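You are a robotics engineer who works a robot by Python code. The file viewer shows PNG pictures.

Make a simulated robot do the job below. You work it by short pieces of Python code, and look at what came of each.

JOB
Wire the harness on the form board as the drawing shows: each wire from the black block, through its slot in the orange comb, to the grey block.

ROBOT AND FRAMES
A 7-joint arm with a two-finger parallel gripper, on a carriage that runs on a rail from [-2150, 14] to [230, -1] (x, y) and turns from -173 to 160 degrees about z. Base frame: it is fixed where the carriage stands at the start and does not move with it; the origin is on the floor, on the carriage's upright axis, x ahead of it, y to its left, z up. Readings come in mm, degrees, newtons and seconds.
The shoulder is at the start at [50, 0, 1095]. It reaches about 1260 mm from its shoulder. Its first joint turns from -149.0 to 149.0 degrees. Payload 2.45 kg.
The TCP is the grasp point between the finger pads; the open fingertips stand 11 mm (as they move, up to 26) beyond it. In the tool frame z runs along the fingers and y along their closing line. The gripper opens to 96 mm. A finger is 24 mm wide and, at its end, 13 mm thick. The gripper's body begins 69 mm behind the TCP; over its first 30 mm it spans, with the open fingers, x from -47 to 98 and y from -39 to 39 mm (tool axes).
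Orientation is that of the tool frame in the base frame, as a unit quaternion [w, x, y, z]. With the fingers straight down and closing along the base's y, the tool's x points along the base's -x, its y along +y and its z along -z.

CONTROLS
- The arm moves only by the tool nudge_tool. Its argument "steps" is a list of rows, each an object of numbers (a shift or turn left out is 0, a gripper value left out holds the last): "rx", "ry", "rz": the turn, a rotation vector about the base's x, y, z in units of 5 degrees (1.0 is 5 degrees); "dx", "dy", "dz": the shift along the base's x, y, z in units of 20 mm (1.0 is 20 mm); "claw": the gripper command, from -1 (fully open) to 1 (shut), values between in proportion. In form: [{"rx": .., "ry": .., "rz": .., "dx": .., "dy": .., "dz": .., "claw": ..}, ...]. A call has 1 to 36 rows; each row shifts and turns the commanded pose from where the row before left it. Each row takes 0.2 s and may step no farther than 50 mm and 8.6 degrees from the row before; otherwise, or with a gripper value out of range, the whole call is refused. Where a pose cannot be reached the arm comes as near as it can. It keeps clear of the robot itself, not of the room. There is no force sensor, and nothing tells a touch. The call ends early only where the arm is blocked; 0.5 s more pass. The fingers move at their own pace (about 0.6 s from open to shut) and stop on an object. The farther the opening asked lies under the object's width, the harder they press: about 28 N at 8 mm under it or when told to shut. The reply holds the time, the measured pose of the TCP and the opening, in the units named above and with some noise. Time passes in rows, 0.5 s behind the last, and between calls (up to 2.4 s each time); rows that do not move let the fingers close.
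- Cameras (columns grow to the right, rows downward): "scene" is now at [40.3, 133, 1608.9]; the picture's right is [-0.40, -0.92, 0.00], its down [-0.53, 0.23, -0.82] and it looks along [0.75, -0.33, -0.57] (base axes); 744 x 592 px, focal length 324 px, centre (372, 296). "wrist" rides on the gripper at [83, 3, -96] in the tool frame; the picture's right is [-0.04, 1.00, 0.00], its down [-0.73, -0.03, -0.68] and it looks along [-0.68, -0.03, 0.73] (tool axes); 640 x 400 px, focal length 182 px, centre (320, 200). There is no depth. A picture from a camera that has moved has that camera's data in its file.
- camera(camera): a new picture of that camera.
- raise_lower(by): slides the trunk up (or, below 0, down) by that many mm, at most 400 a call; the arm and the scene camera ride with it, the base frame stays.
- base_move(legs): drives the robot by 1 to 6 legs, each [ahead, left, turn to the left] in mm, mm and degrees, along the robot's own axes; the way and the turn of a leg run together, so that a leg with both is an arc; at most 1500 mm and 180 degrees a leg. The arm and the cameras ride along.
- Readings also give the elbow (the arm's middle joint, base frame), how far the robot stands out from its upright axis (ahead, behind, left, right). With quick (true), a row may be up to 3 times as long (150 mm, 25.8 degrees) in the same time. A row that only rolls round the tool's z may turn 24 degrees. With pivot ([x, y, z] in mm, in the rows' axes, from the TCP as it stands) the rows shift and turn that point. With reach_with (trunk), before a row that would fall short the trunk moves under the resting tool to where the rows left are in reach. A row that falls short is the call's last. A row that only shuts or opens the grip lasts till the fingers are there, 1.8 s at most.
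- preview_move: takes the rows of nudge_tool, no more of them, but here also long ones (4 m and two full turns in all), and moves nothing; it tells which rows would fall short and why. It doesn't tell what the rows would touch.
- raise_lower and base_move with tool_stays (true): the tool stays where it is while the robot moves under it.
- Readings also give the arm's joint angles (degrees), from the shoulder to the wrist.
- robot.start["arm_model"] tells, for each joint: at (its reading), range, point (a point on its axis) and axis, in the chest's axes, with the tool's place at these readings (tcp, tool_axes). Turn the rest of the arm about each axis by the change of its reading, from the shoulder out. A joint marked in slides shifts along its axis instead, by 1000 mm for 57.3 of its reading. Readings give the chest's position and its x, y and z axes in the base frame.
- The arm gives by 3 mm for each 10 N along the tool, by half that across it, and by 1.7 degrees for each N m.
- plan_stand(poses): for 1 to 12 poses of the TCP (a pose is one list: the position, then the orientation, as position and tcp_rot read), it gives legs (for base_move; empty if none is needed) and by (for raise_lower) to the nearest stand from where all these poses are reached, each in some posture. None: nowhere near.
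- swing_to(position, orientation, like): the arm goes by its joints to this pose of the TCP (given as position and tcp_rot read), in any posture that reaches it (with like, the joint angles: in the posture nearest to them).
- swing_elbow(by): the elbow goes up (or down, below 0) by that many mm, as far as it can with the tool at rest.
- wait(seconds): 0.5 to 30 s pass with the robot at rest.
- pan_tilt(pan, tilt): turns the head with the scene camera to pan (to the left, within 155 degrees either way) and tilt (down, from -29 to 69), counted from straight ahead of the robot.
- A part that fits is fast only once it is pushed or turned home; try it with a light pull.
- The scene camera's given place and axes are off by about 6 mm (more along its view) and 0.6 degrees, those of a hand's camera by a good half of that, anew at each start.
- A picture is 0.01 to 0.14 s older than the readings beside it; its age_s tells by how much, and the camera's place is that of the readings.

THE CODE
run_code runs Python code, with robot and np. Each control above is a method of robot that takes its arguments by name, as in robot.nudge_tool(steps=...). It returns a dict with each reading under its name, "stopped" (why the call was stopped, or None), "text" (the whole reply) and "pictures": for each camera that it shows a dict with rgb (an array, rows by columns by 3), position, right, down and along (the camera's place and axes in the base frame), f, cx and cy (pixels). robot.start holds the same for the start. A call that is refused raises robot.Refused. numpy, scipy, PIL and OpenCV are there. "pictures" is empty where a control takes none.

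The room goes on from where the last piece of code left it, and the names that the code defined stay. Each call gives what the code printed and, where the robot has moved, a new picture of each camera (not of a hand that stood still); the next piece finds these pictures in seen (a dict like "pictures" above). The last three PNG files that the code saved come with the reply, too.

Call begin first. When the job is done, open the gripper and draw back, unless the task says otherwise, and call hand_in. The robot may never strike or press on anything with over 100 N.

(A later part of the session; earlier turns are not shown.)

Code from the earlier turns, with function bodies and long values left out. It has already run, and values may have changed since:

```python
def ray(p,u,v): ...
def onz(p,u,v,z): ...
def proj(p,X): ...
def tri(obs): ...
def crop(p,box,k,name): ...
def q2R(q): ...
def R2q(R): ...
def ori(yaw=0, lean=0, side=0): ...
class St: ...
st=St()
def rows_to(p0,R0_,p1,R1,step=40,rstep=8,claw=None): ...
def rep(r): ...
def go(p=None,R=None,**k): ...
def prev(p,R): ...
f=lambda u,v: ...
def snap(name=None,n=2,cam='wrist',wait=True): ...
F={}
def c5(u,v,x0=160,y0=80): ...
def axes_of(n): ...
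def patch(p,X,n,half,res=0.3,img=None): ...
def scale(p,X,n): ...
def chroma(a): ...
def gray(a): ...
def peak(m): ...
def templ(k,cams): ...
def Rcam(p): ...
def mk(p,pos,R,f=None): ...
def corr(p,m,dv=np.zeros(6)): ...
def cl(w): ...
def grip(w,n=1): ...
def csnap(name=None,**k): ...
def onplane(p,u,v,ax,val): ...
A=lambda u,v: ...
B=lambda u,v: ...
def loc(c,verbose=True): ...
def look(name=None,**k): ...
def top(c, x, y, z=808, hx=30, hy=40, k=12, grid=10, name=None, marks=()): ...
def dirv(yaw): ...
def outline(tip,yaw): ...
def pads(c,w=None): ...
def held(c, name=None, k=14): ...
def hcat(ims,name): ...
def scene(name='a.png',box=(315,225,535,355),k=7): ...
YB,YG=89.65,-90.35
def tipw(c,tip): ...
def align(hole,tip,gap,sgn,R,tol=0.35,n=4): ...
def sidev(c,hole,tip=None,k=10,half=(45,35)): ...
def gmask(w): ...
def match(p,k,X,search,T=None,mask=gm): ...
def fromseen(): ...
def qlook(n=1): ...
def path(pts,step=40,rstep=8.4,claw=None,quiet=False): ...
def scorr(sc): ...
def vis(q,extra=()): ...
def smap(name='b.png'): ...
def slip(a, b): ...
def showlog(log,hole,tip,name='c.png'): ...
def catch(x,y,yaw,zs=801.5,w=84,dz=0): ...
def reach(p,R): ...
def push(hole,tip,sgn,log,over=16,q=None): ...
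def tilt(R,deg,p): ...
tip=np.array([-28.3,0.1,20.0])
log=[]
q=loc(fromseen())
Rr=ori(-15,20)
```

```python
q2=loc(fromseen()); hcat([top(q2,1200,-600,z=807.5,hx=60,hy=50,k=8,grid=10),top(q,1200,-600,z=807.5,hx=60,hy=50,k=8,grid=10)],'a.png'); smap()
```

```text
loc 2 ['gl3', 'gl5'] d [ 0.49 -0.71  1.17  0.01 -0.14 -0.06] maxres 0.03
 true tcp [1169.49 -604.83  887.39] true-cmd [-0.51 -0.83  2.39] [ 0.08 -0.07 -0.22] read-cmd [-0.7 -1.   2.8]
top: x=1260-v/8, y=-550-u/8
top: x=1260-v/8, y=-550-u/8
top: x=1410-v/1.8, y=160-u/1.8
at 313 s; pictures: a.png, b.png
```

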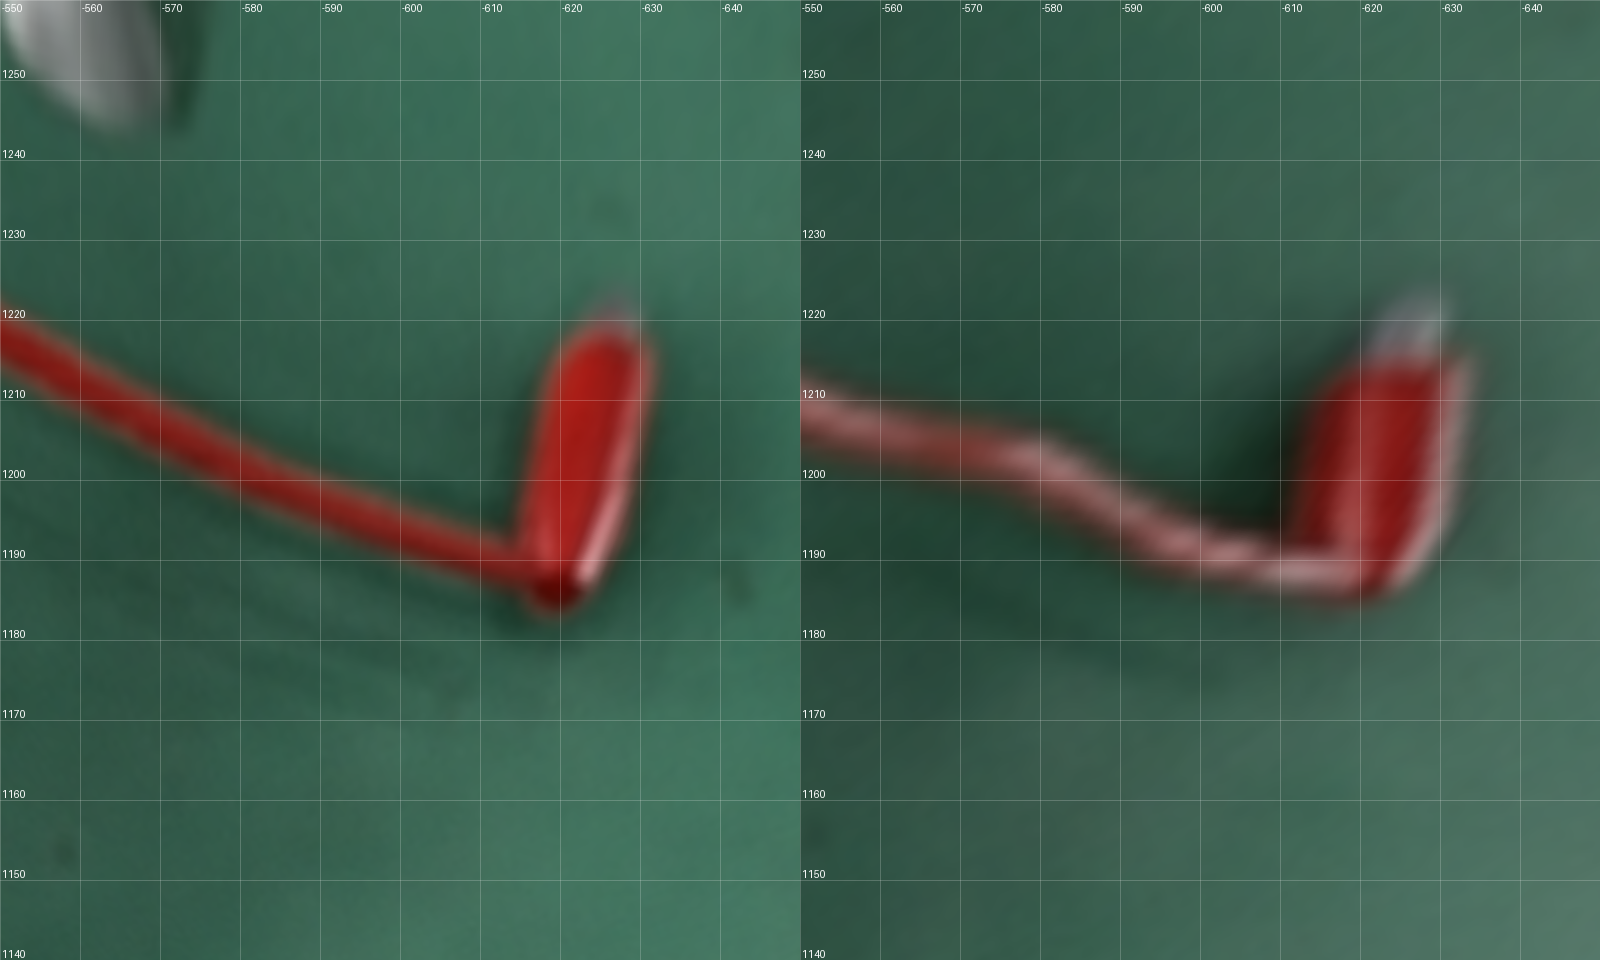

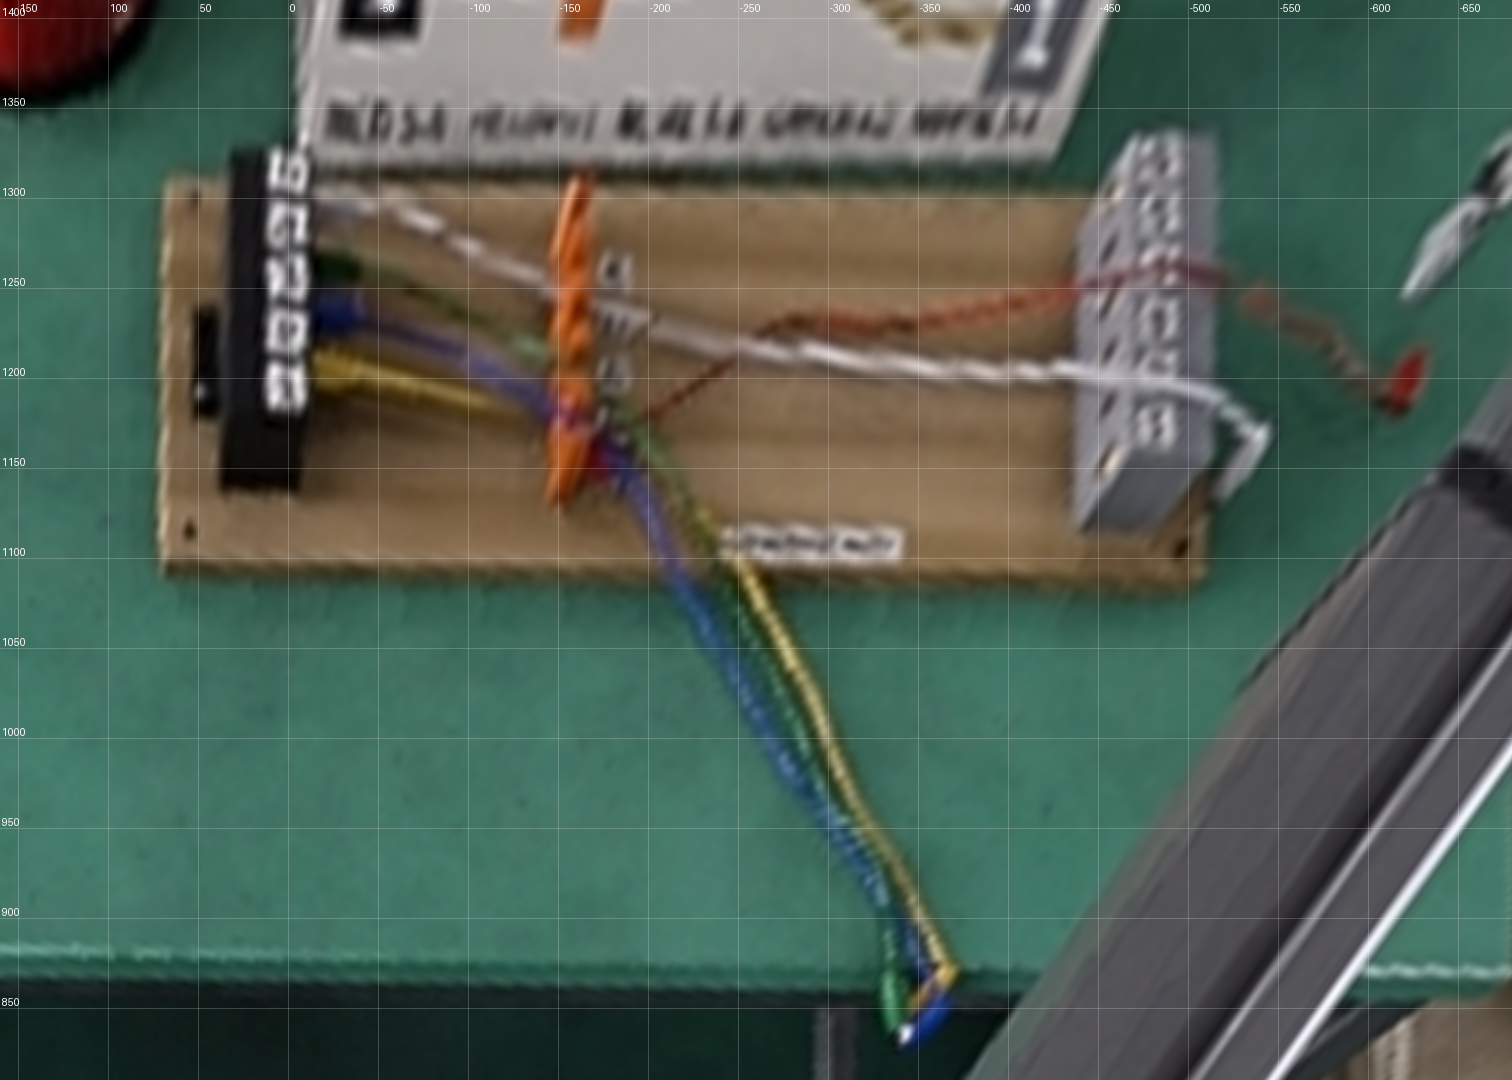

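```python
Rr=ori(-12,20); o_=np.array([-0.3,-0.6,0.8])
A_=np.array([1199.4,-622.3,831])-o_; B_=np.array([1098,-632,831])-o_
print(reach(A_,Rr),reach(B_,ori(-60,0)))
path([('set',28),(A_+[0,0,18],Rr,40),('hold',1),(A_,None,12),('hold',1),('w',0),('hold',1),(A_+[0,0,10],None,10),(B_+[0,0,10],ori(-60,20),20),(B_,None,10),('hold',1)])
q=qlook(); log=[q]
```

```text
(np.float64(1047.5), np.float64(68.4)) (np.float64(1038.5), np.float64(87.3))
t 320.9 pos [1098.3, -632.0, 830.5] err [ 0.  -0.6  0.3] rerr [ 0.04  0.27 -0.25] grip 11.4 stop None
 loc: no features
 true tcp [1098.86 -632.03  831.41] true-cmd [ 0.56 -0.63  1.21] [ 0.14  0.22 -0.23] read-cmd [ 0.  -0.6  0.3]
at 322 s; pictures: scene, wrist
```

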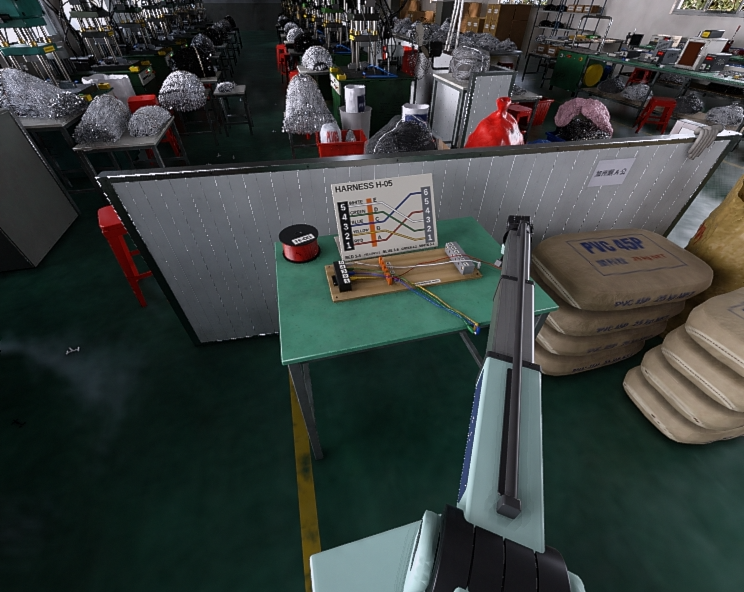

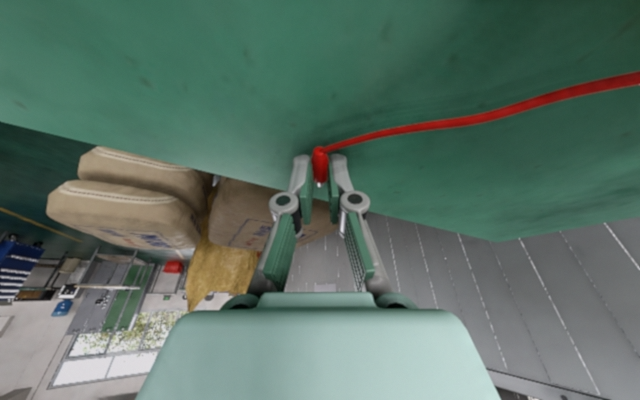

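```python
q=loc(fromseen()); vis(q,[top(q,1100,-630,z=807.5,hx=50,hy=45,k=8,grid=10,marks=pads(q))]); smap()
```

```text
loc: no features
 true tcp [1098.9  -632.01  831.41] true-cmd [ 0.6  -0.61  1.21] [ 0.15  0.22 -0.22] read-cmd [ 0.  -0.6  0.3]
top: x=1150-v/8, y=-585-u/8
top: x=1410-v/1.8, y=160-u/1.8
at 322 s; pictures: b.png
```

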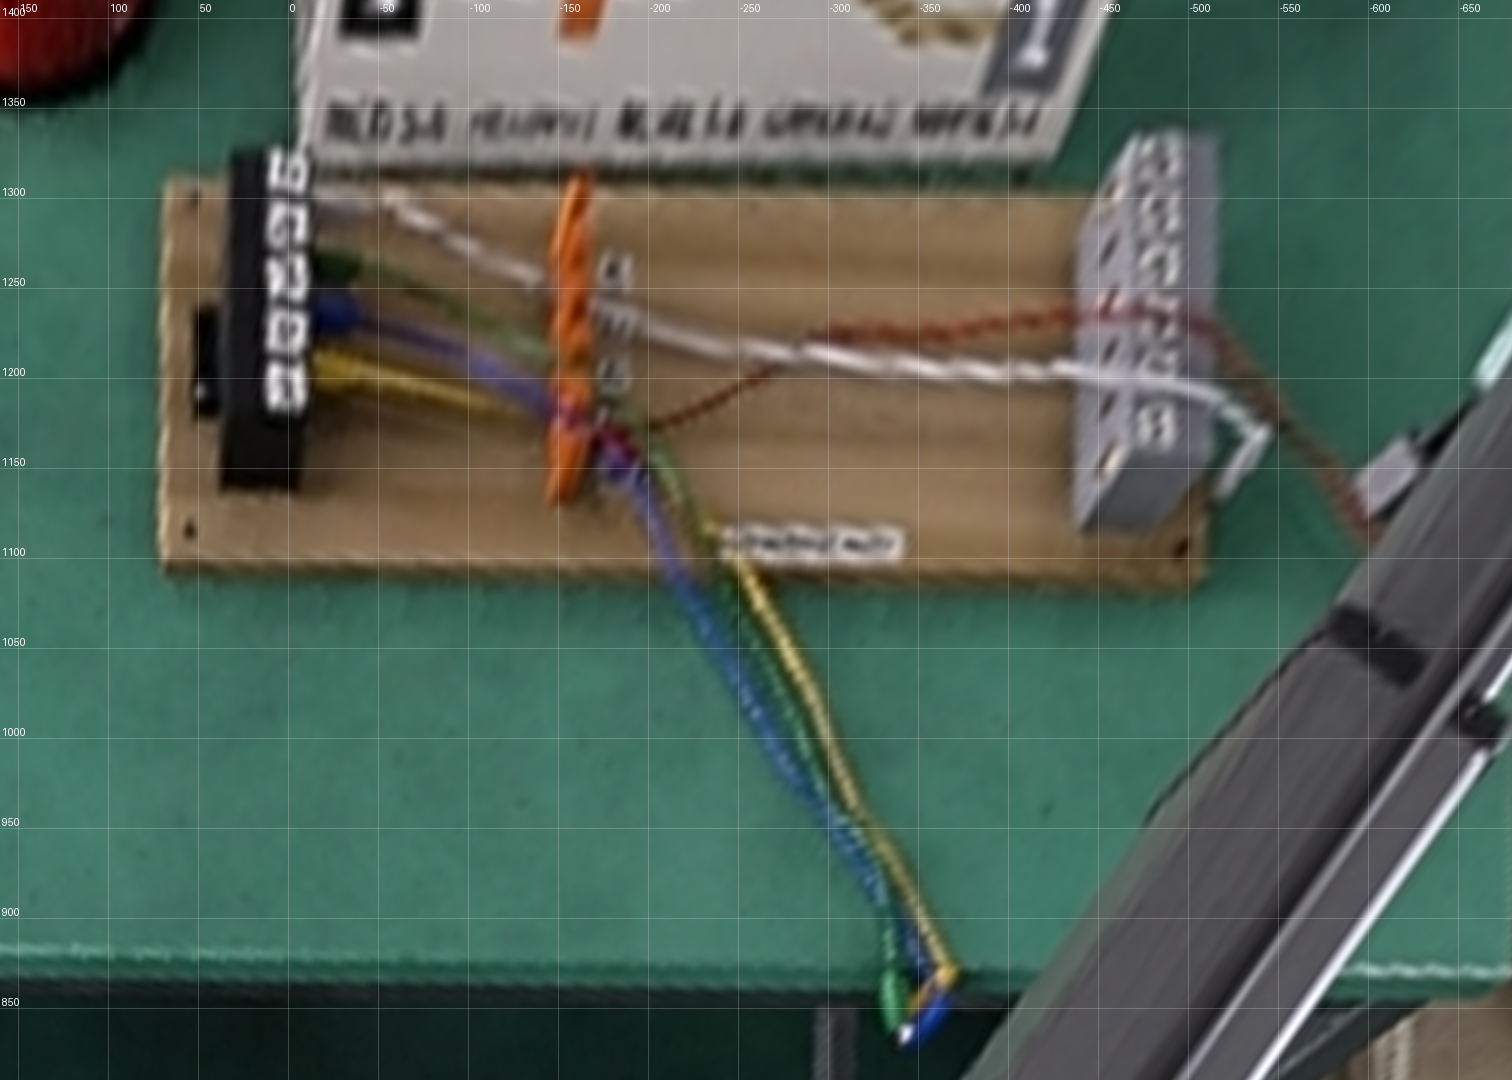

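```python
hcat([crop(q,(270,125,370,225),8,'c.png'),top(q,1100,-630,z=807.5,hx=50,hy=45,k=8,grid=10,marks=pads(q))],'c.png'); print(q['pt'])
```

```text
top: x=1150-v/8, y=-585-u/8
[1098.9  -632.01  831.41]
at 322 s; pictures: c.png
```

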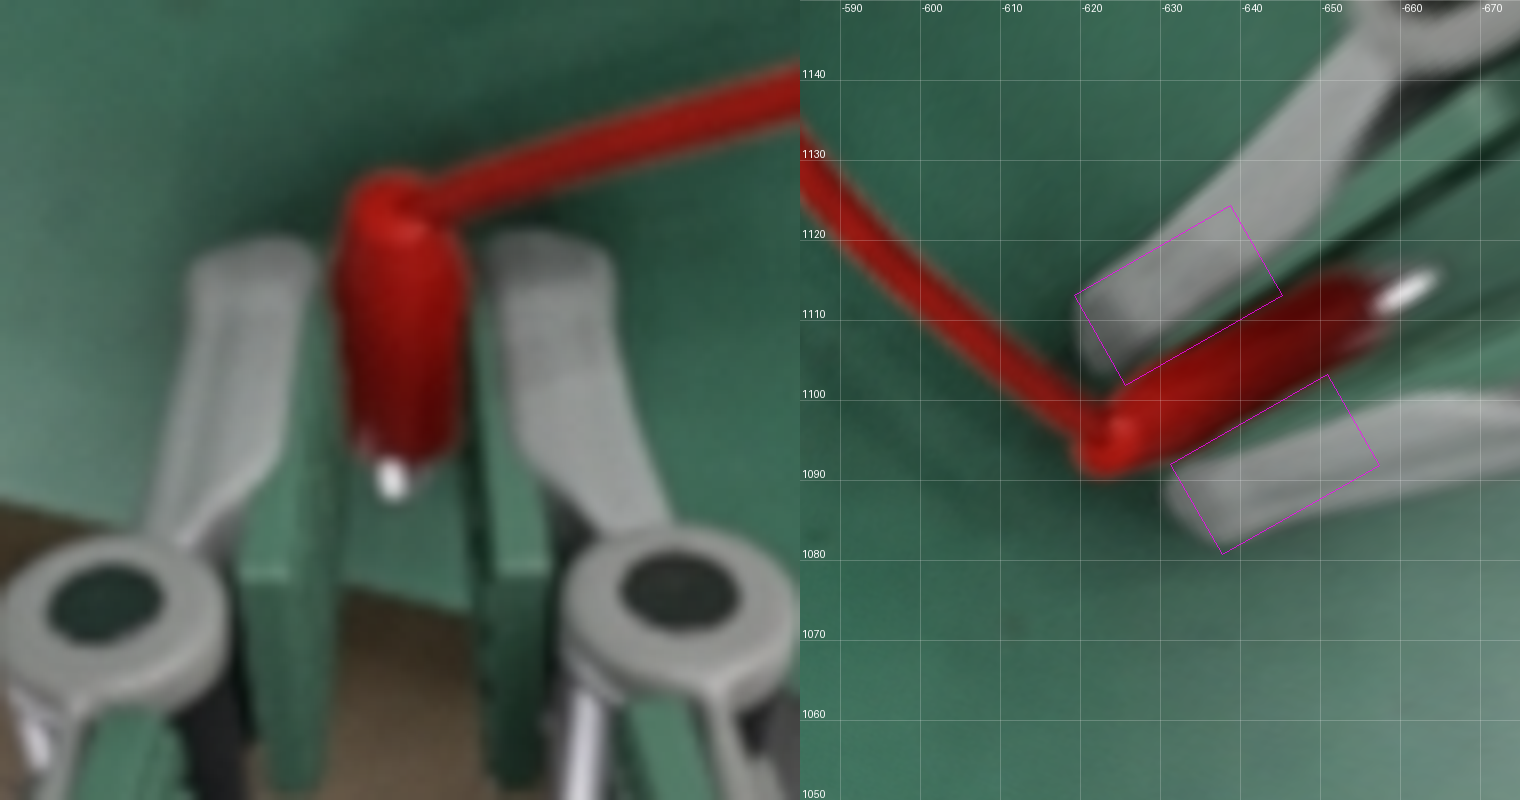

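```python
Rm=ori(-90,0)
W_=[[1100,-670,1130],[1030,-580,1400],[1000,-200,1420],[1030,200,1400],[1040,220,1300]]
for p_ in W_: print(reach(p_,tilt(Rm,20,p_)))
path([(st.p+[0,-5,25],None,25),(W_[0],tilt(Rm,20,W_[0]),30),(W_[1],tilt(Rm,20,W_[1]),35),('hold',2)])
s1=robot.camera(camera='scene')['pictures']['scene']; crop(s1,(300,120,620,360),4,'c.png');
```

```text
(np.float64(1016.8), np.float64(83.6))
(np.float64(1014.3), np.float64(100.1))
(np.float64(859.7), np.float64(107.9))
(np.float64(871.3), np.float64(105.7))
(np.float64(830.0), np.float64(99.5))
t 329.8 pos [1030.4, -579.5, 1399.8] err [ 0.4  0.5 -0.2] rerr [ 0.38 -0.01 -0.11] grip 11.4 stop None
at 331 s; pictures: scene, wrist, c.png
```

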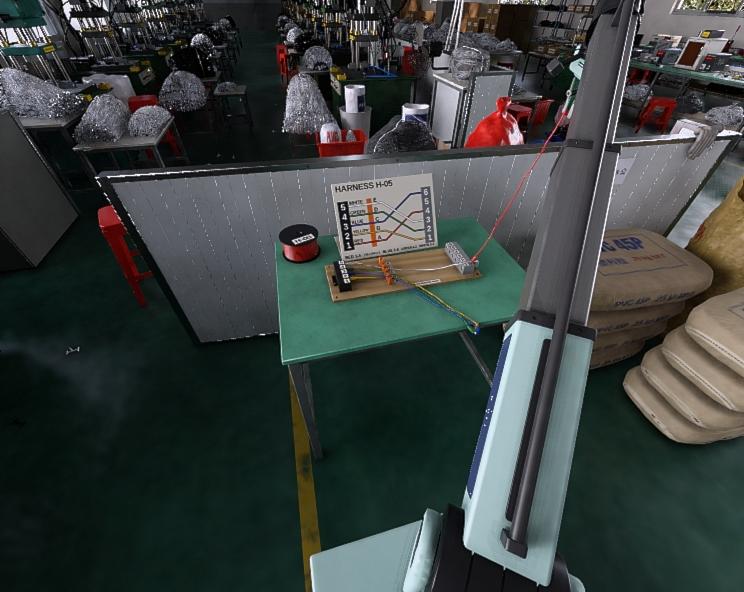

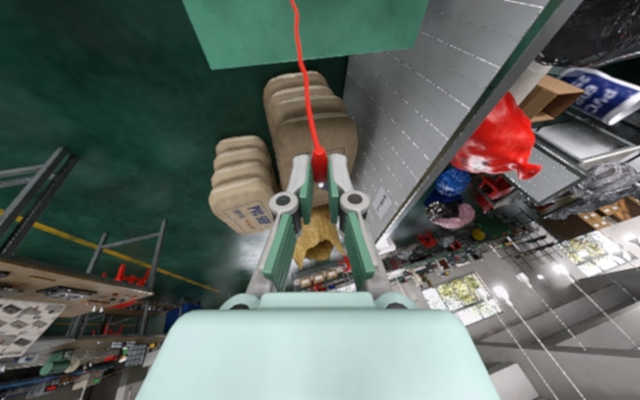

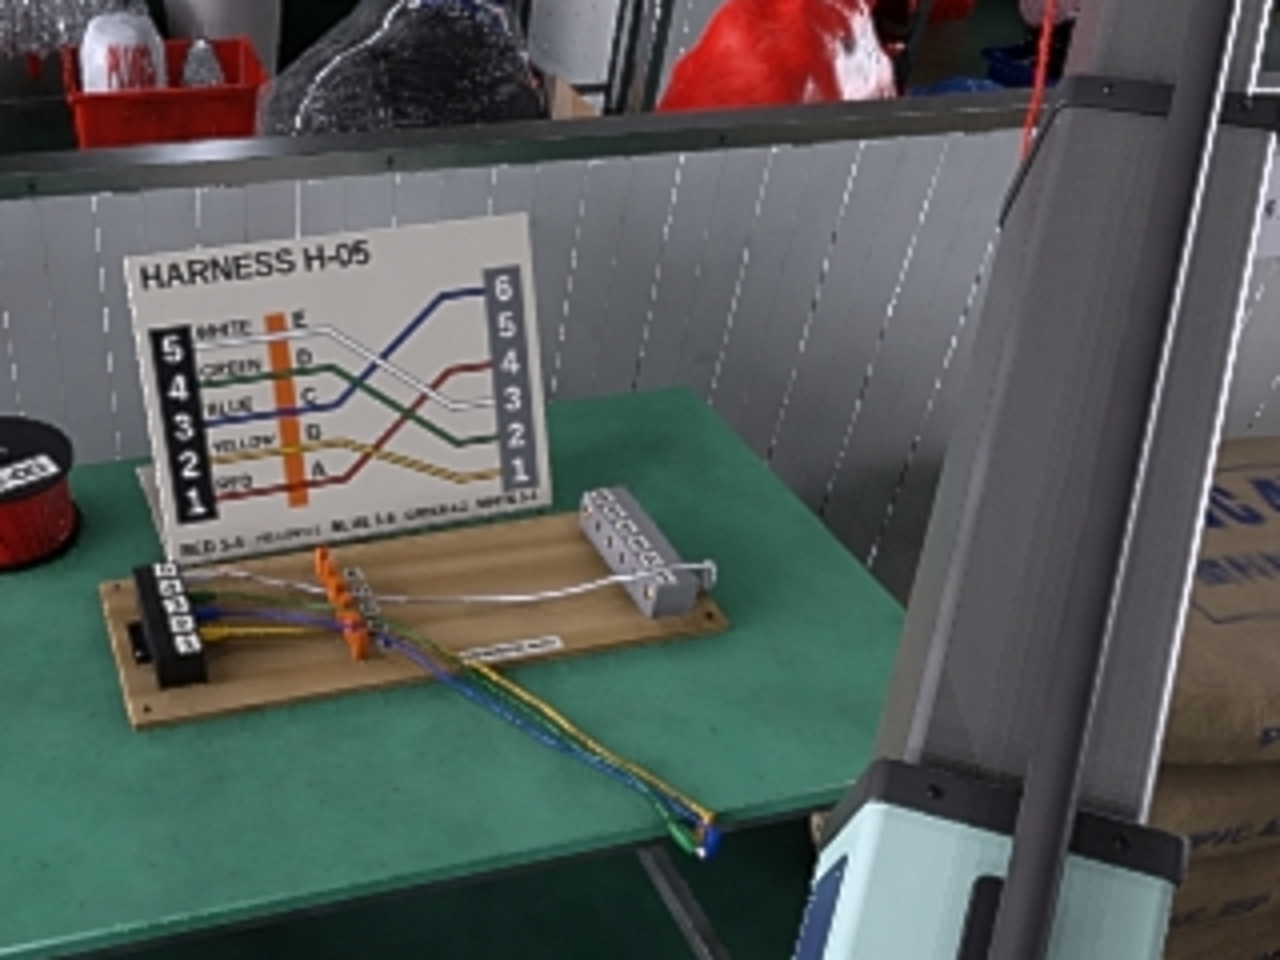

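```python
B_=np.array([955,-225,831.0])
path([(W_[2],tilt(Rm,20,W_[2]),35),([1020,150,1410],tilt(Rm,20,W_[3]),30),([1025,190,1400],tilt(Rm,20,W_[3]),14),('hold',3)])
path([([1025,170,1290],tilt(Rm,15,W_[3]),30),([990,-60,1050],ori(-95,8),40),(B_+[0,15,50],ori(-98,13),40),(B_,None,18),('hold',1)])
```

```text
t 340.1 pos [1026.5, 189.1, 1399.5] err [ 1.5 -0.9 -0.5] rerr [ 0.4  -0.05 -0.02] grip 11.4 stop None
t 345.6 pos [956.9, -225.4, 830.9] err [ 1.9 -0.4 -0.1] rerr [ 0.38 -0.19  0.11] grip 11.4 stop None
at 346 s; pictures: scene, wrist
```

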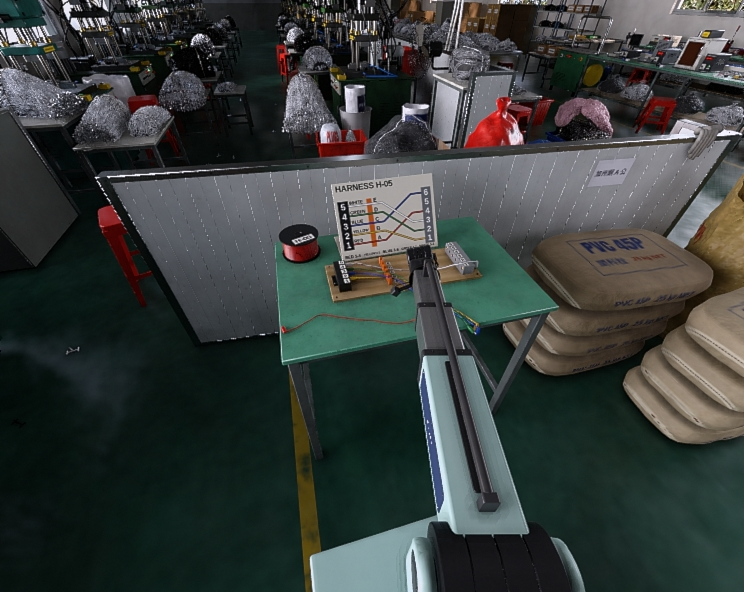

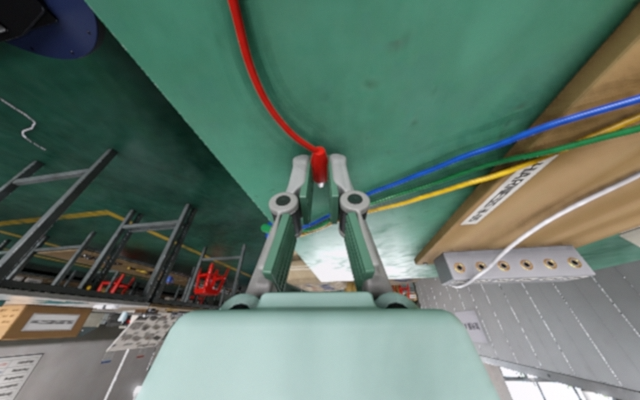

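```python
q=loc(fromseen()); hcat([crop(q,(270,125,370,225),8,'a.png'),top(q,955,-225,z=807.5,hx=50,hy=55,k=8,grid=10,marks=pads(q))],'a.png'); top(scorr(seen['scene']),1080,-170,z=806,hx=280,hy=480,k=1.7,grid=50,name='b.png');
```

```text
loc 5 ['gh3', 'gh4', 'gh5', 'gh6', 'H2'] d [ 0.42  0.06  0.13  0.02 -0.03 -0.03] maxres 0.07
 true tcp [ 956.34 -224.93  830.62] true-cmd [ 1.34  0.07 -0.38] [ 0.17 -0.28  0.03] read-cmd [ 1.9 -0.4 -0.1]
top: x=1005-v/8, y=-170-u/8
top: x=1360-v/1.7, y=310-u/1.7
at 346 s; pictures: a.png, b.png
```

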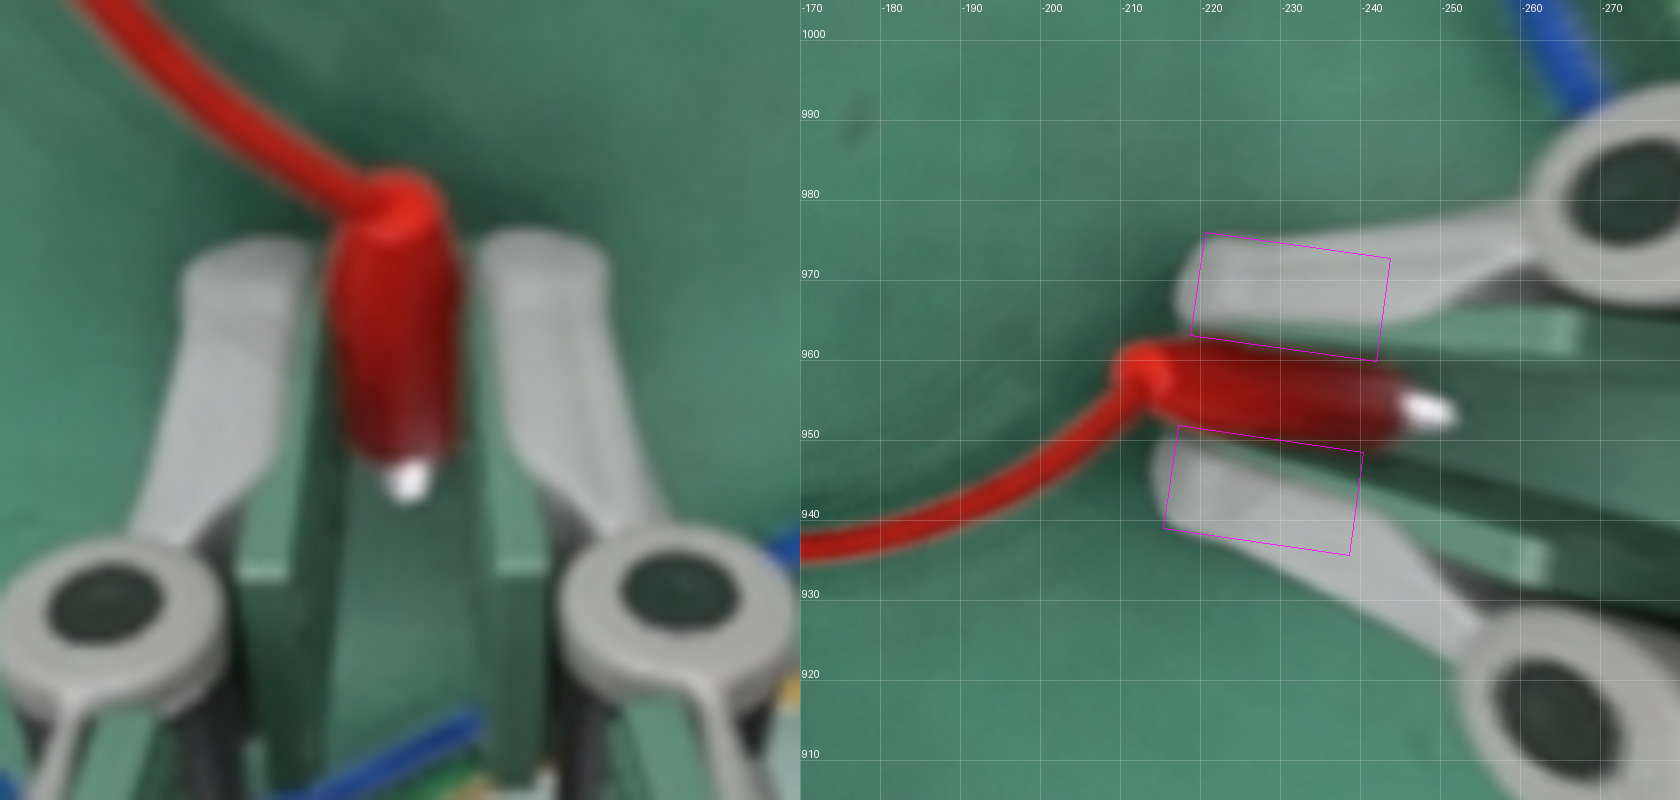

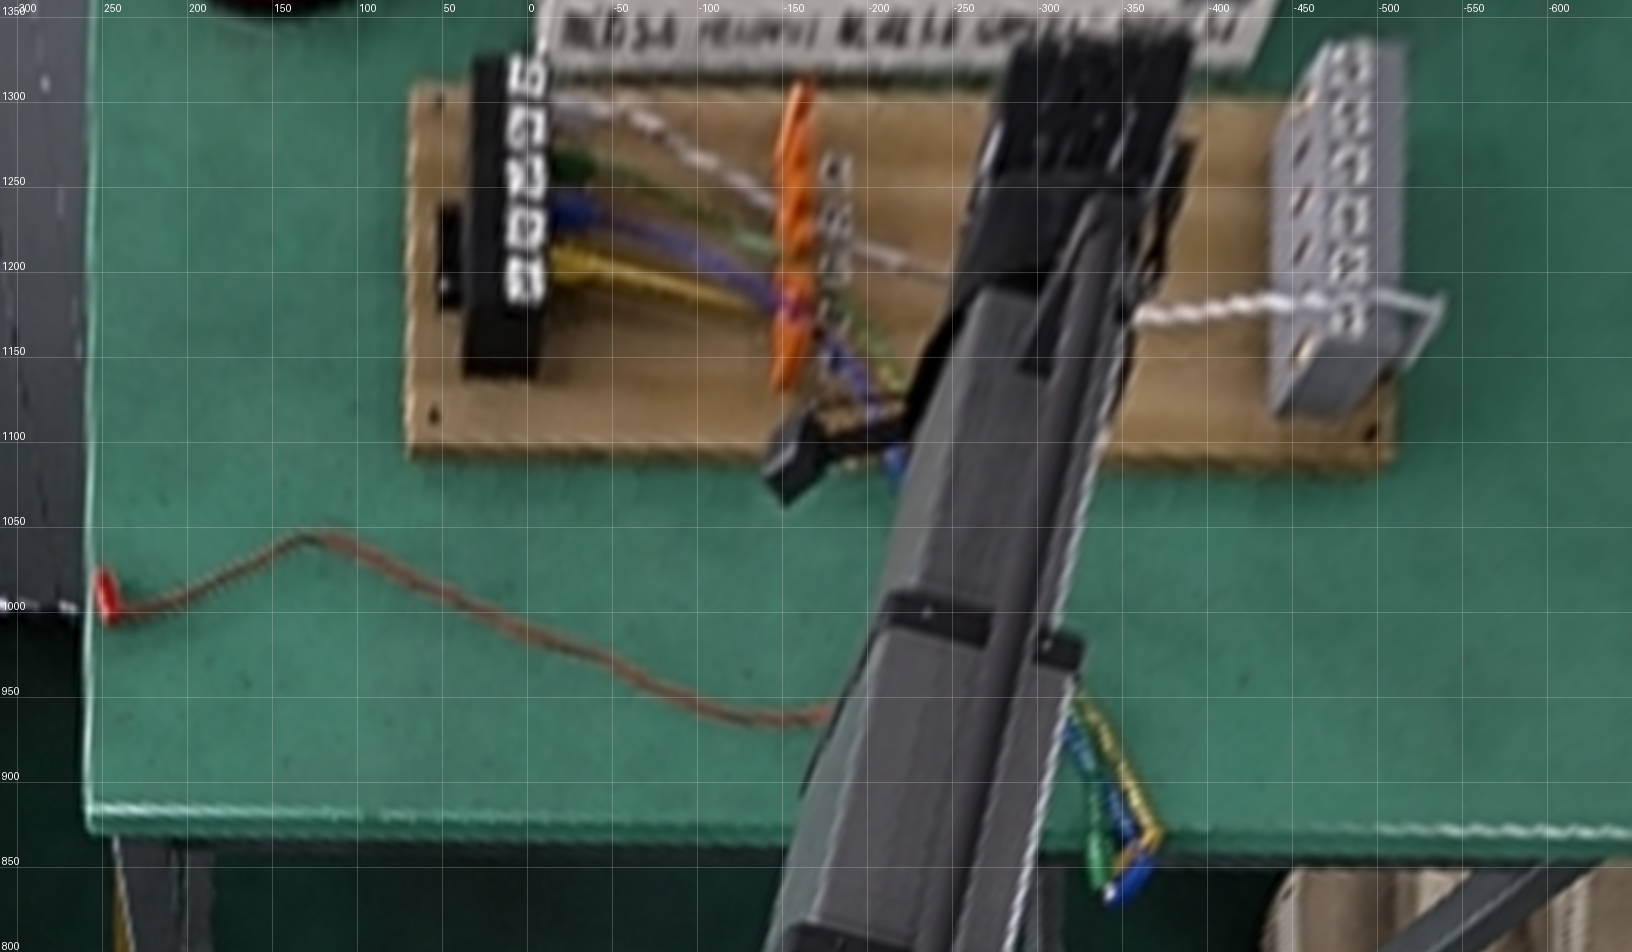

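```python
path([('set',17),('hold',1),(st.p+[0,-0.5,-1.2],ori(-98,0),5),('hold',2),('w',0),('hold',1)])
```

```text
t 351.8 pos [955.0, -226.2, 831.6] err [ 0.  -0.7  1.8] rerr [ 0.41  0.05 -0.11] grip 11.4 stop None
at 352 s; pictures: scene, wrist
```

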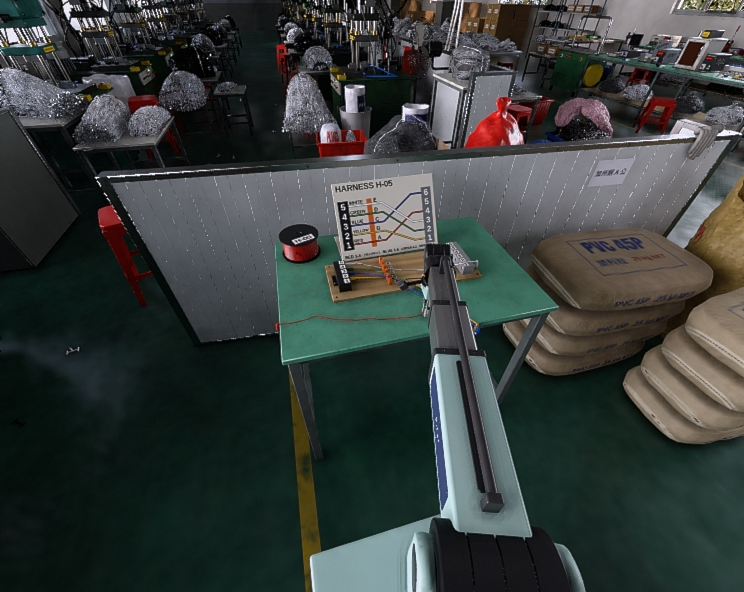

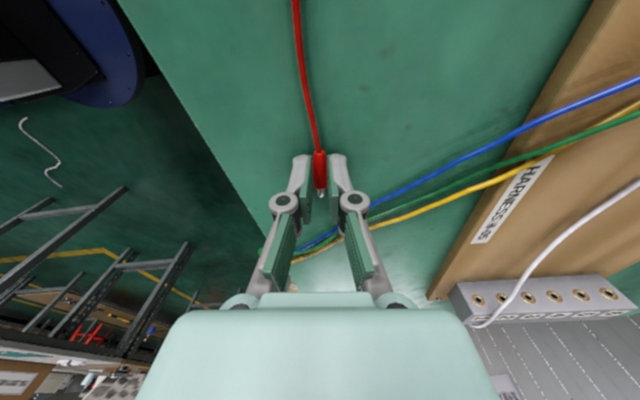

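```python
q=loc(fromseen()); vis(q)
```

```text
loc 5 ['gh3', 'gh4', 'gh5', 'gh6', 'H2'] d [ 0.14  0.6   0.11 -0.05 -0.1  -0.02] maxres 0.09
 true tcp [ 956.49 -226.18  830.22] true-cmd [ 1.49 -0.68  0.42] [ 0.28 -0.06 -0.21] read-cmd [ 0.  -0.7  1.8]
at 352 s; pictures: a.png
```

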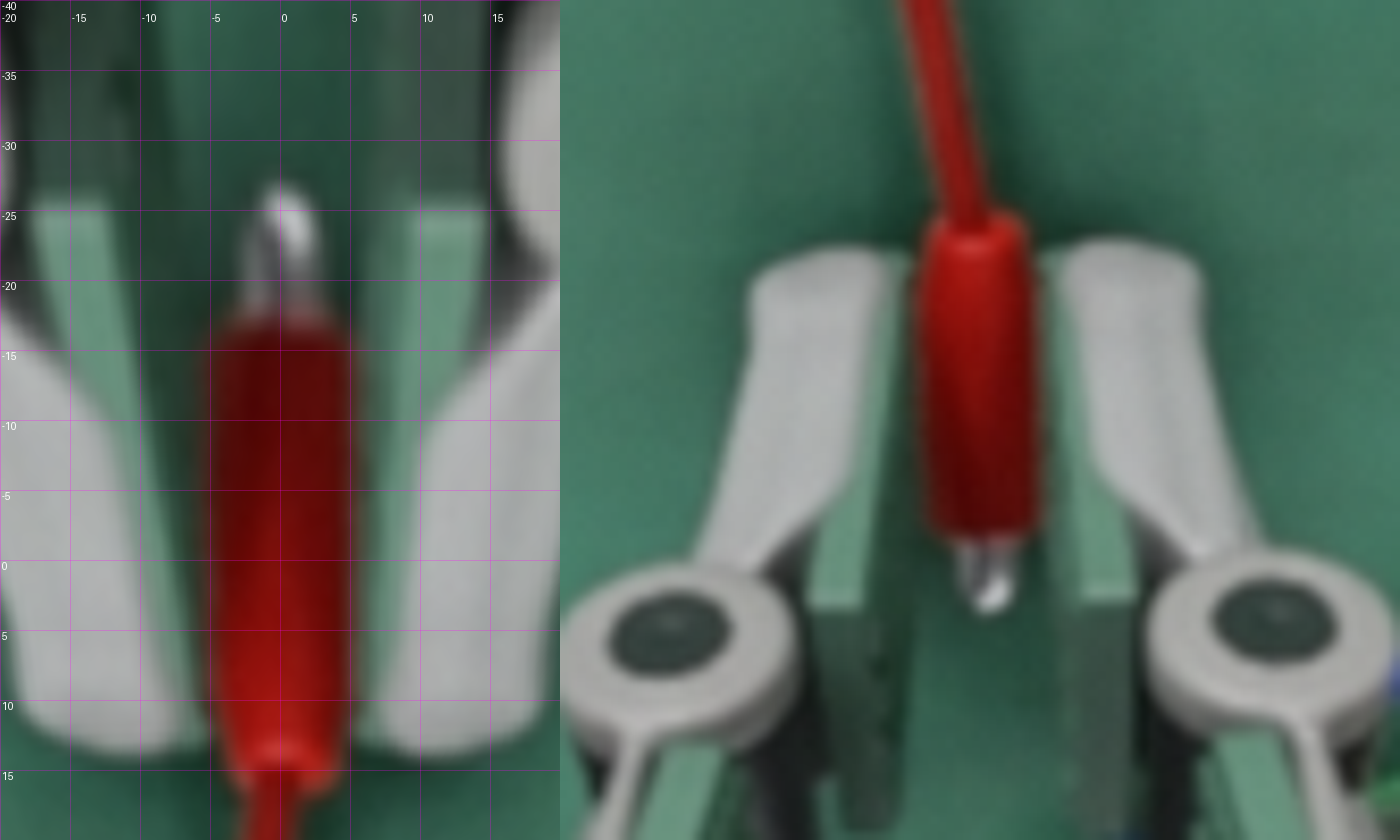

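```python
path([('set',16),('hold',1),(st.p-dirv(-98)*1.0+[0,0,-0.8],None,5),('hold',4),('w',0),('hold',1)])
```

```text
t 357.6 pos [956.0, -225.5, 830.3] err [ 0.86 -0.99  1.3 ] rerr [ 0.41  0.05 -0.11] grip 11.4 stop None
at 358 s; pictures: scene, wrist
```

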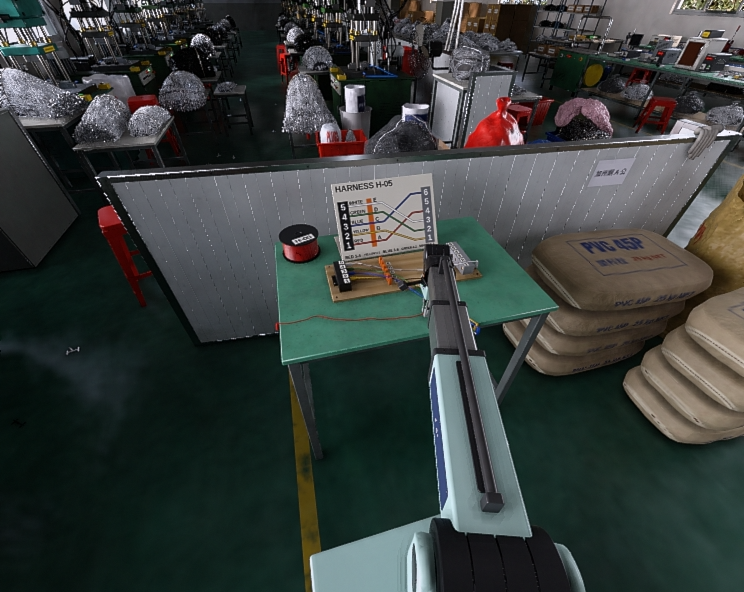

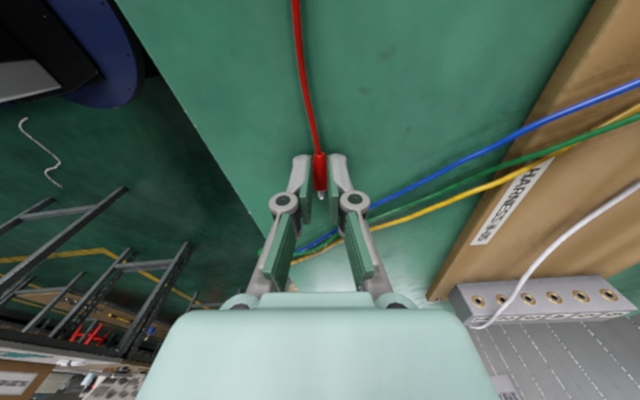

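```python
q=loc(fromseen()); vis(q)
```

```text
loc 5 ['gh3', 'gh4', 'gh5', 'gh6', 'H2'] d [ 0.63  0.15  0.38 -0.01 -0.11 -0.12] maxres 0.07
 true tcp [ 956.66 -224.84  829.4 ] true-cmd [ 1.52 -0.33  0.4 ] [ 0.22 -0.01 -0.25] read-cmd [ 0.86 -0.99  1.3 ]
at 358 s; pictures: a.png
```

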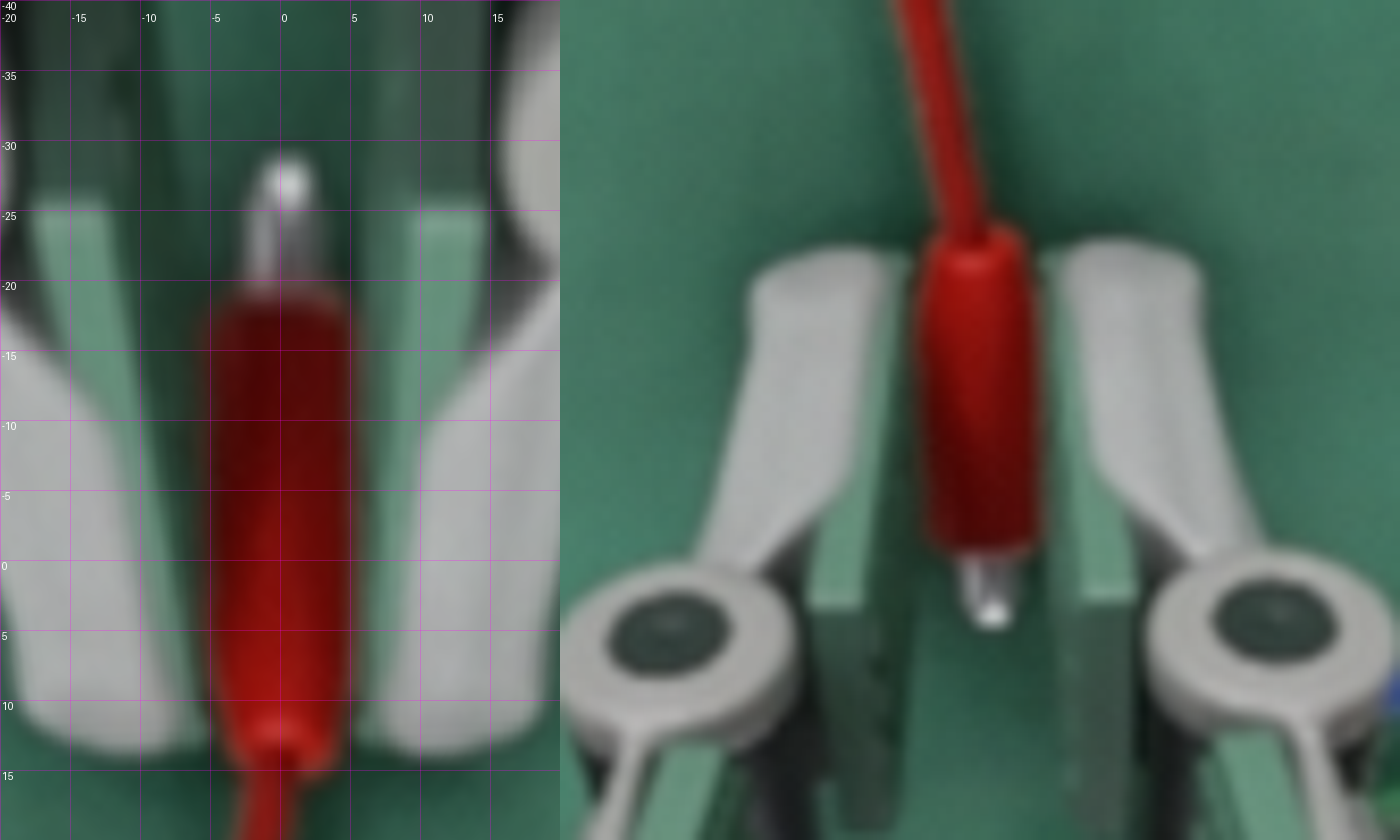

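```python
tip=np.array([-26.8,0.0,19.2]); R=ori(YB,-4.5); off=np.array([1.5,0.0,0.2])
P=F['bh1'][0]-R.apply(tip)+[0,-6,0]-off
path([(st.p+[0,0,30],None,30),([1010,-170,920],ori(-50,0),30),([1090,-110,930],ori(20,0),30),([P[0],P[1]-4,915],R,30),(P+[0,-1,16],R,42),(P,R,16)])
```

```text
t 367.3 pos [1139.4, -34.8, 859.2] err [ 1.59 -1.47  1.25] rerr [-0.12 -0.26 -0.05] grip 11.4 stop None
at 368 s; pictures: scene, wrist
```

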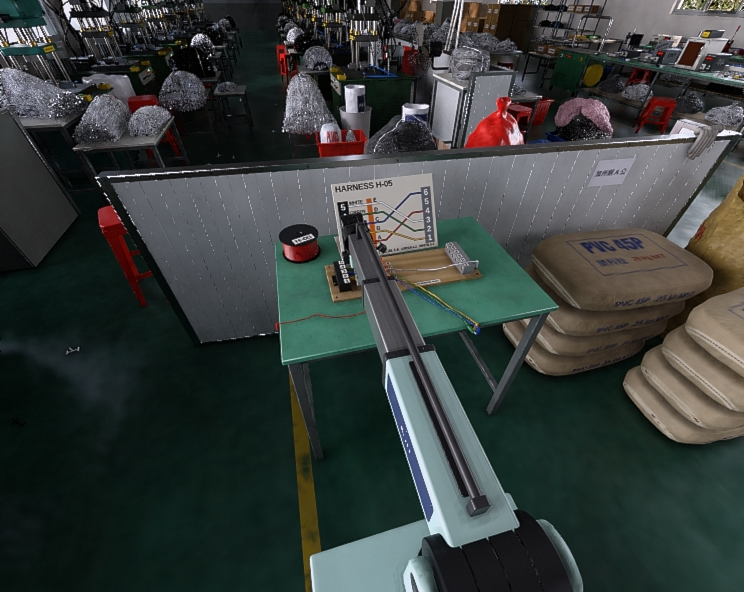

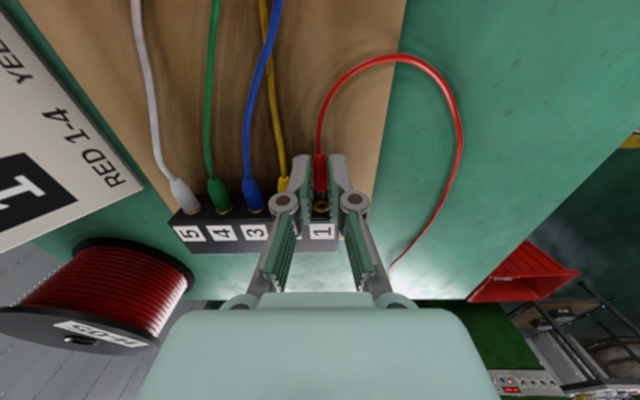

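```python
def smap(name='b.png'): top(scorr(seen['scene']),1070,-170,z=806,hx=290,hy=480,k=1.7,grid=50,name=name)
q=loc(fromseen()); print(F['bh1'][0]-tipw(q,tip)); hcat([held(q),sidev(q,'bh1',tip,k=8)],'a.png'); smap()
```

```text
loc 4 ['bl1', 'bl3', 'bl4', 'bl5'] d [ 0.05  0.57 -0.4   0.   -0.01 -0.06] maxres 0.13
 true tcp [1139.64  -33.63  858.61] true-cmd [ 1.83 -0.3   0.65] [-0.03 -0.25 -0.34] read-cmd [ 1.59 -1.47  1.25]
[-0.57  6.31 -0.44]
top: x=1360-v/1.7, y=310-u/1.7
at 368 s; pictures: a.png, b.png
```

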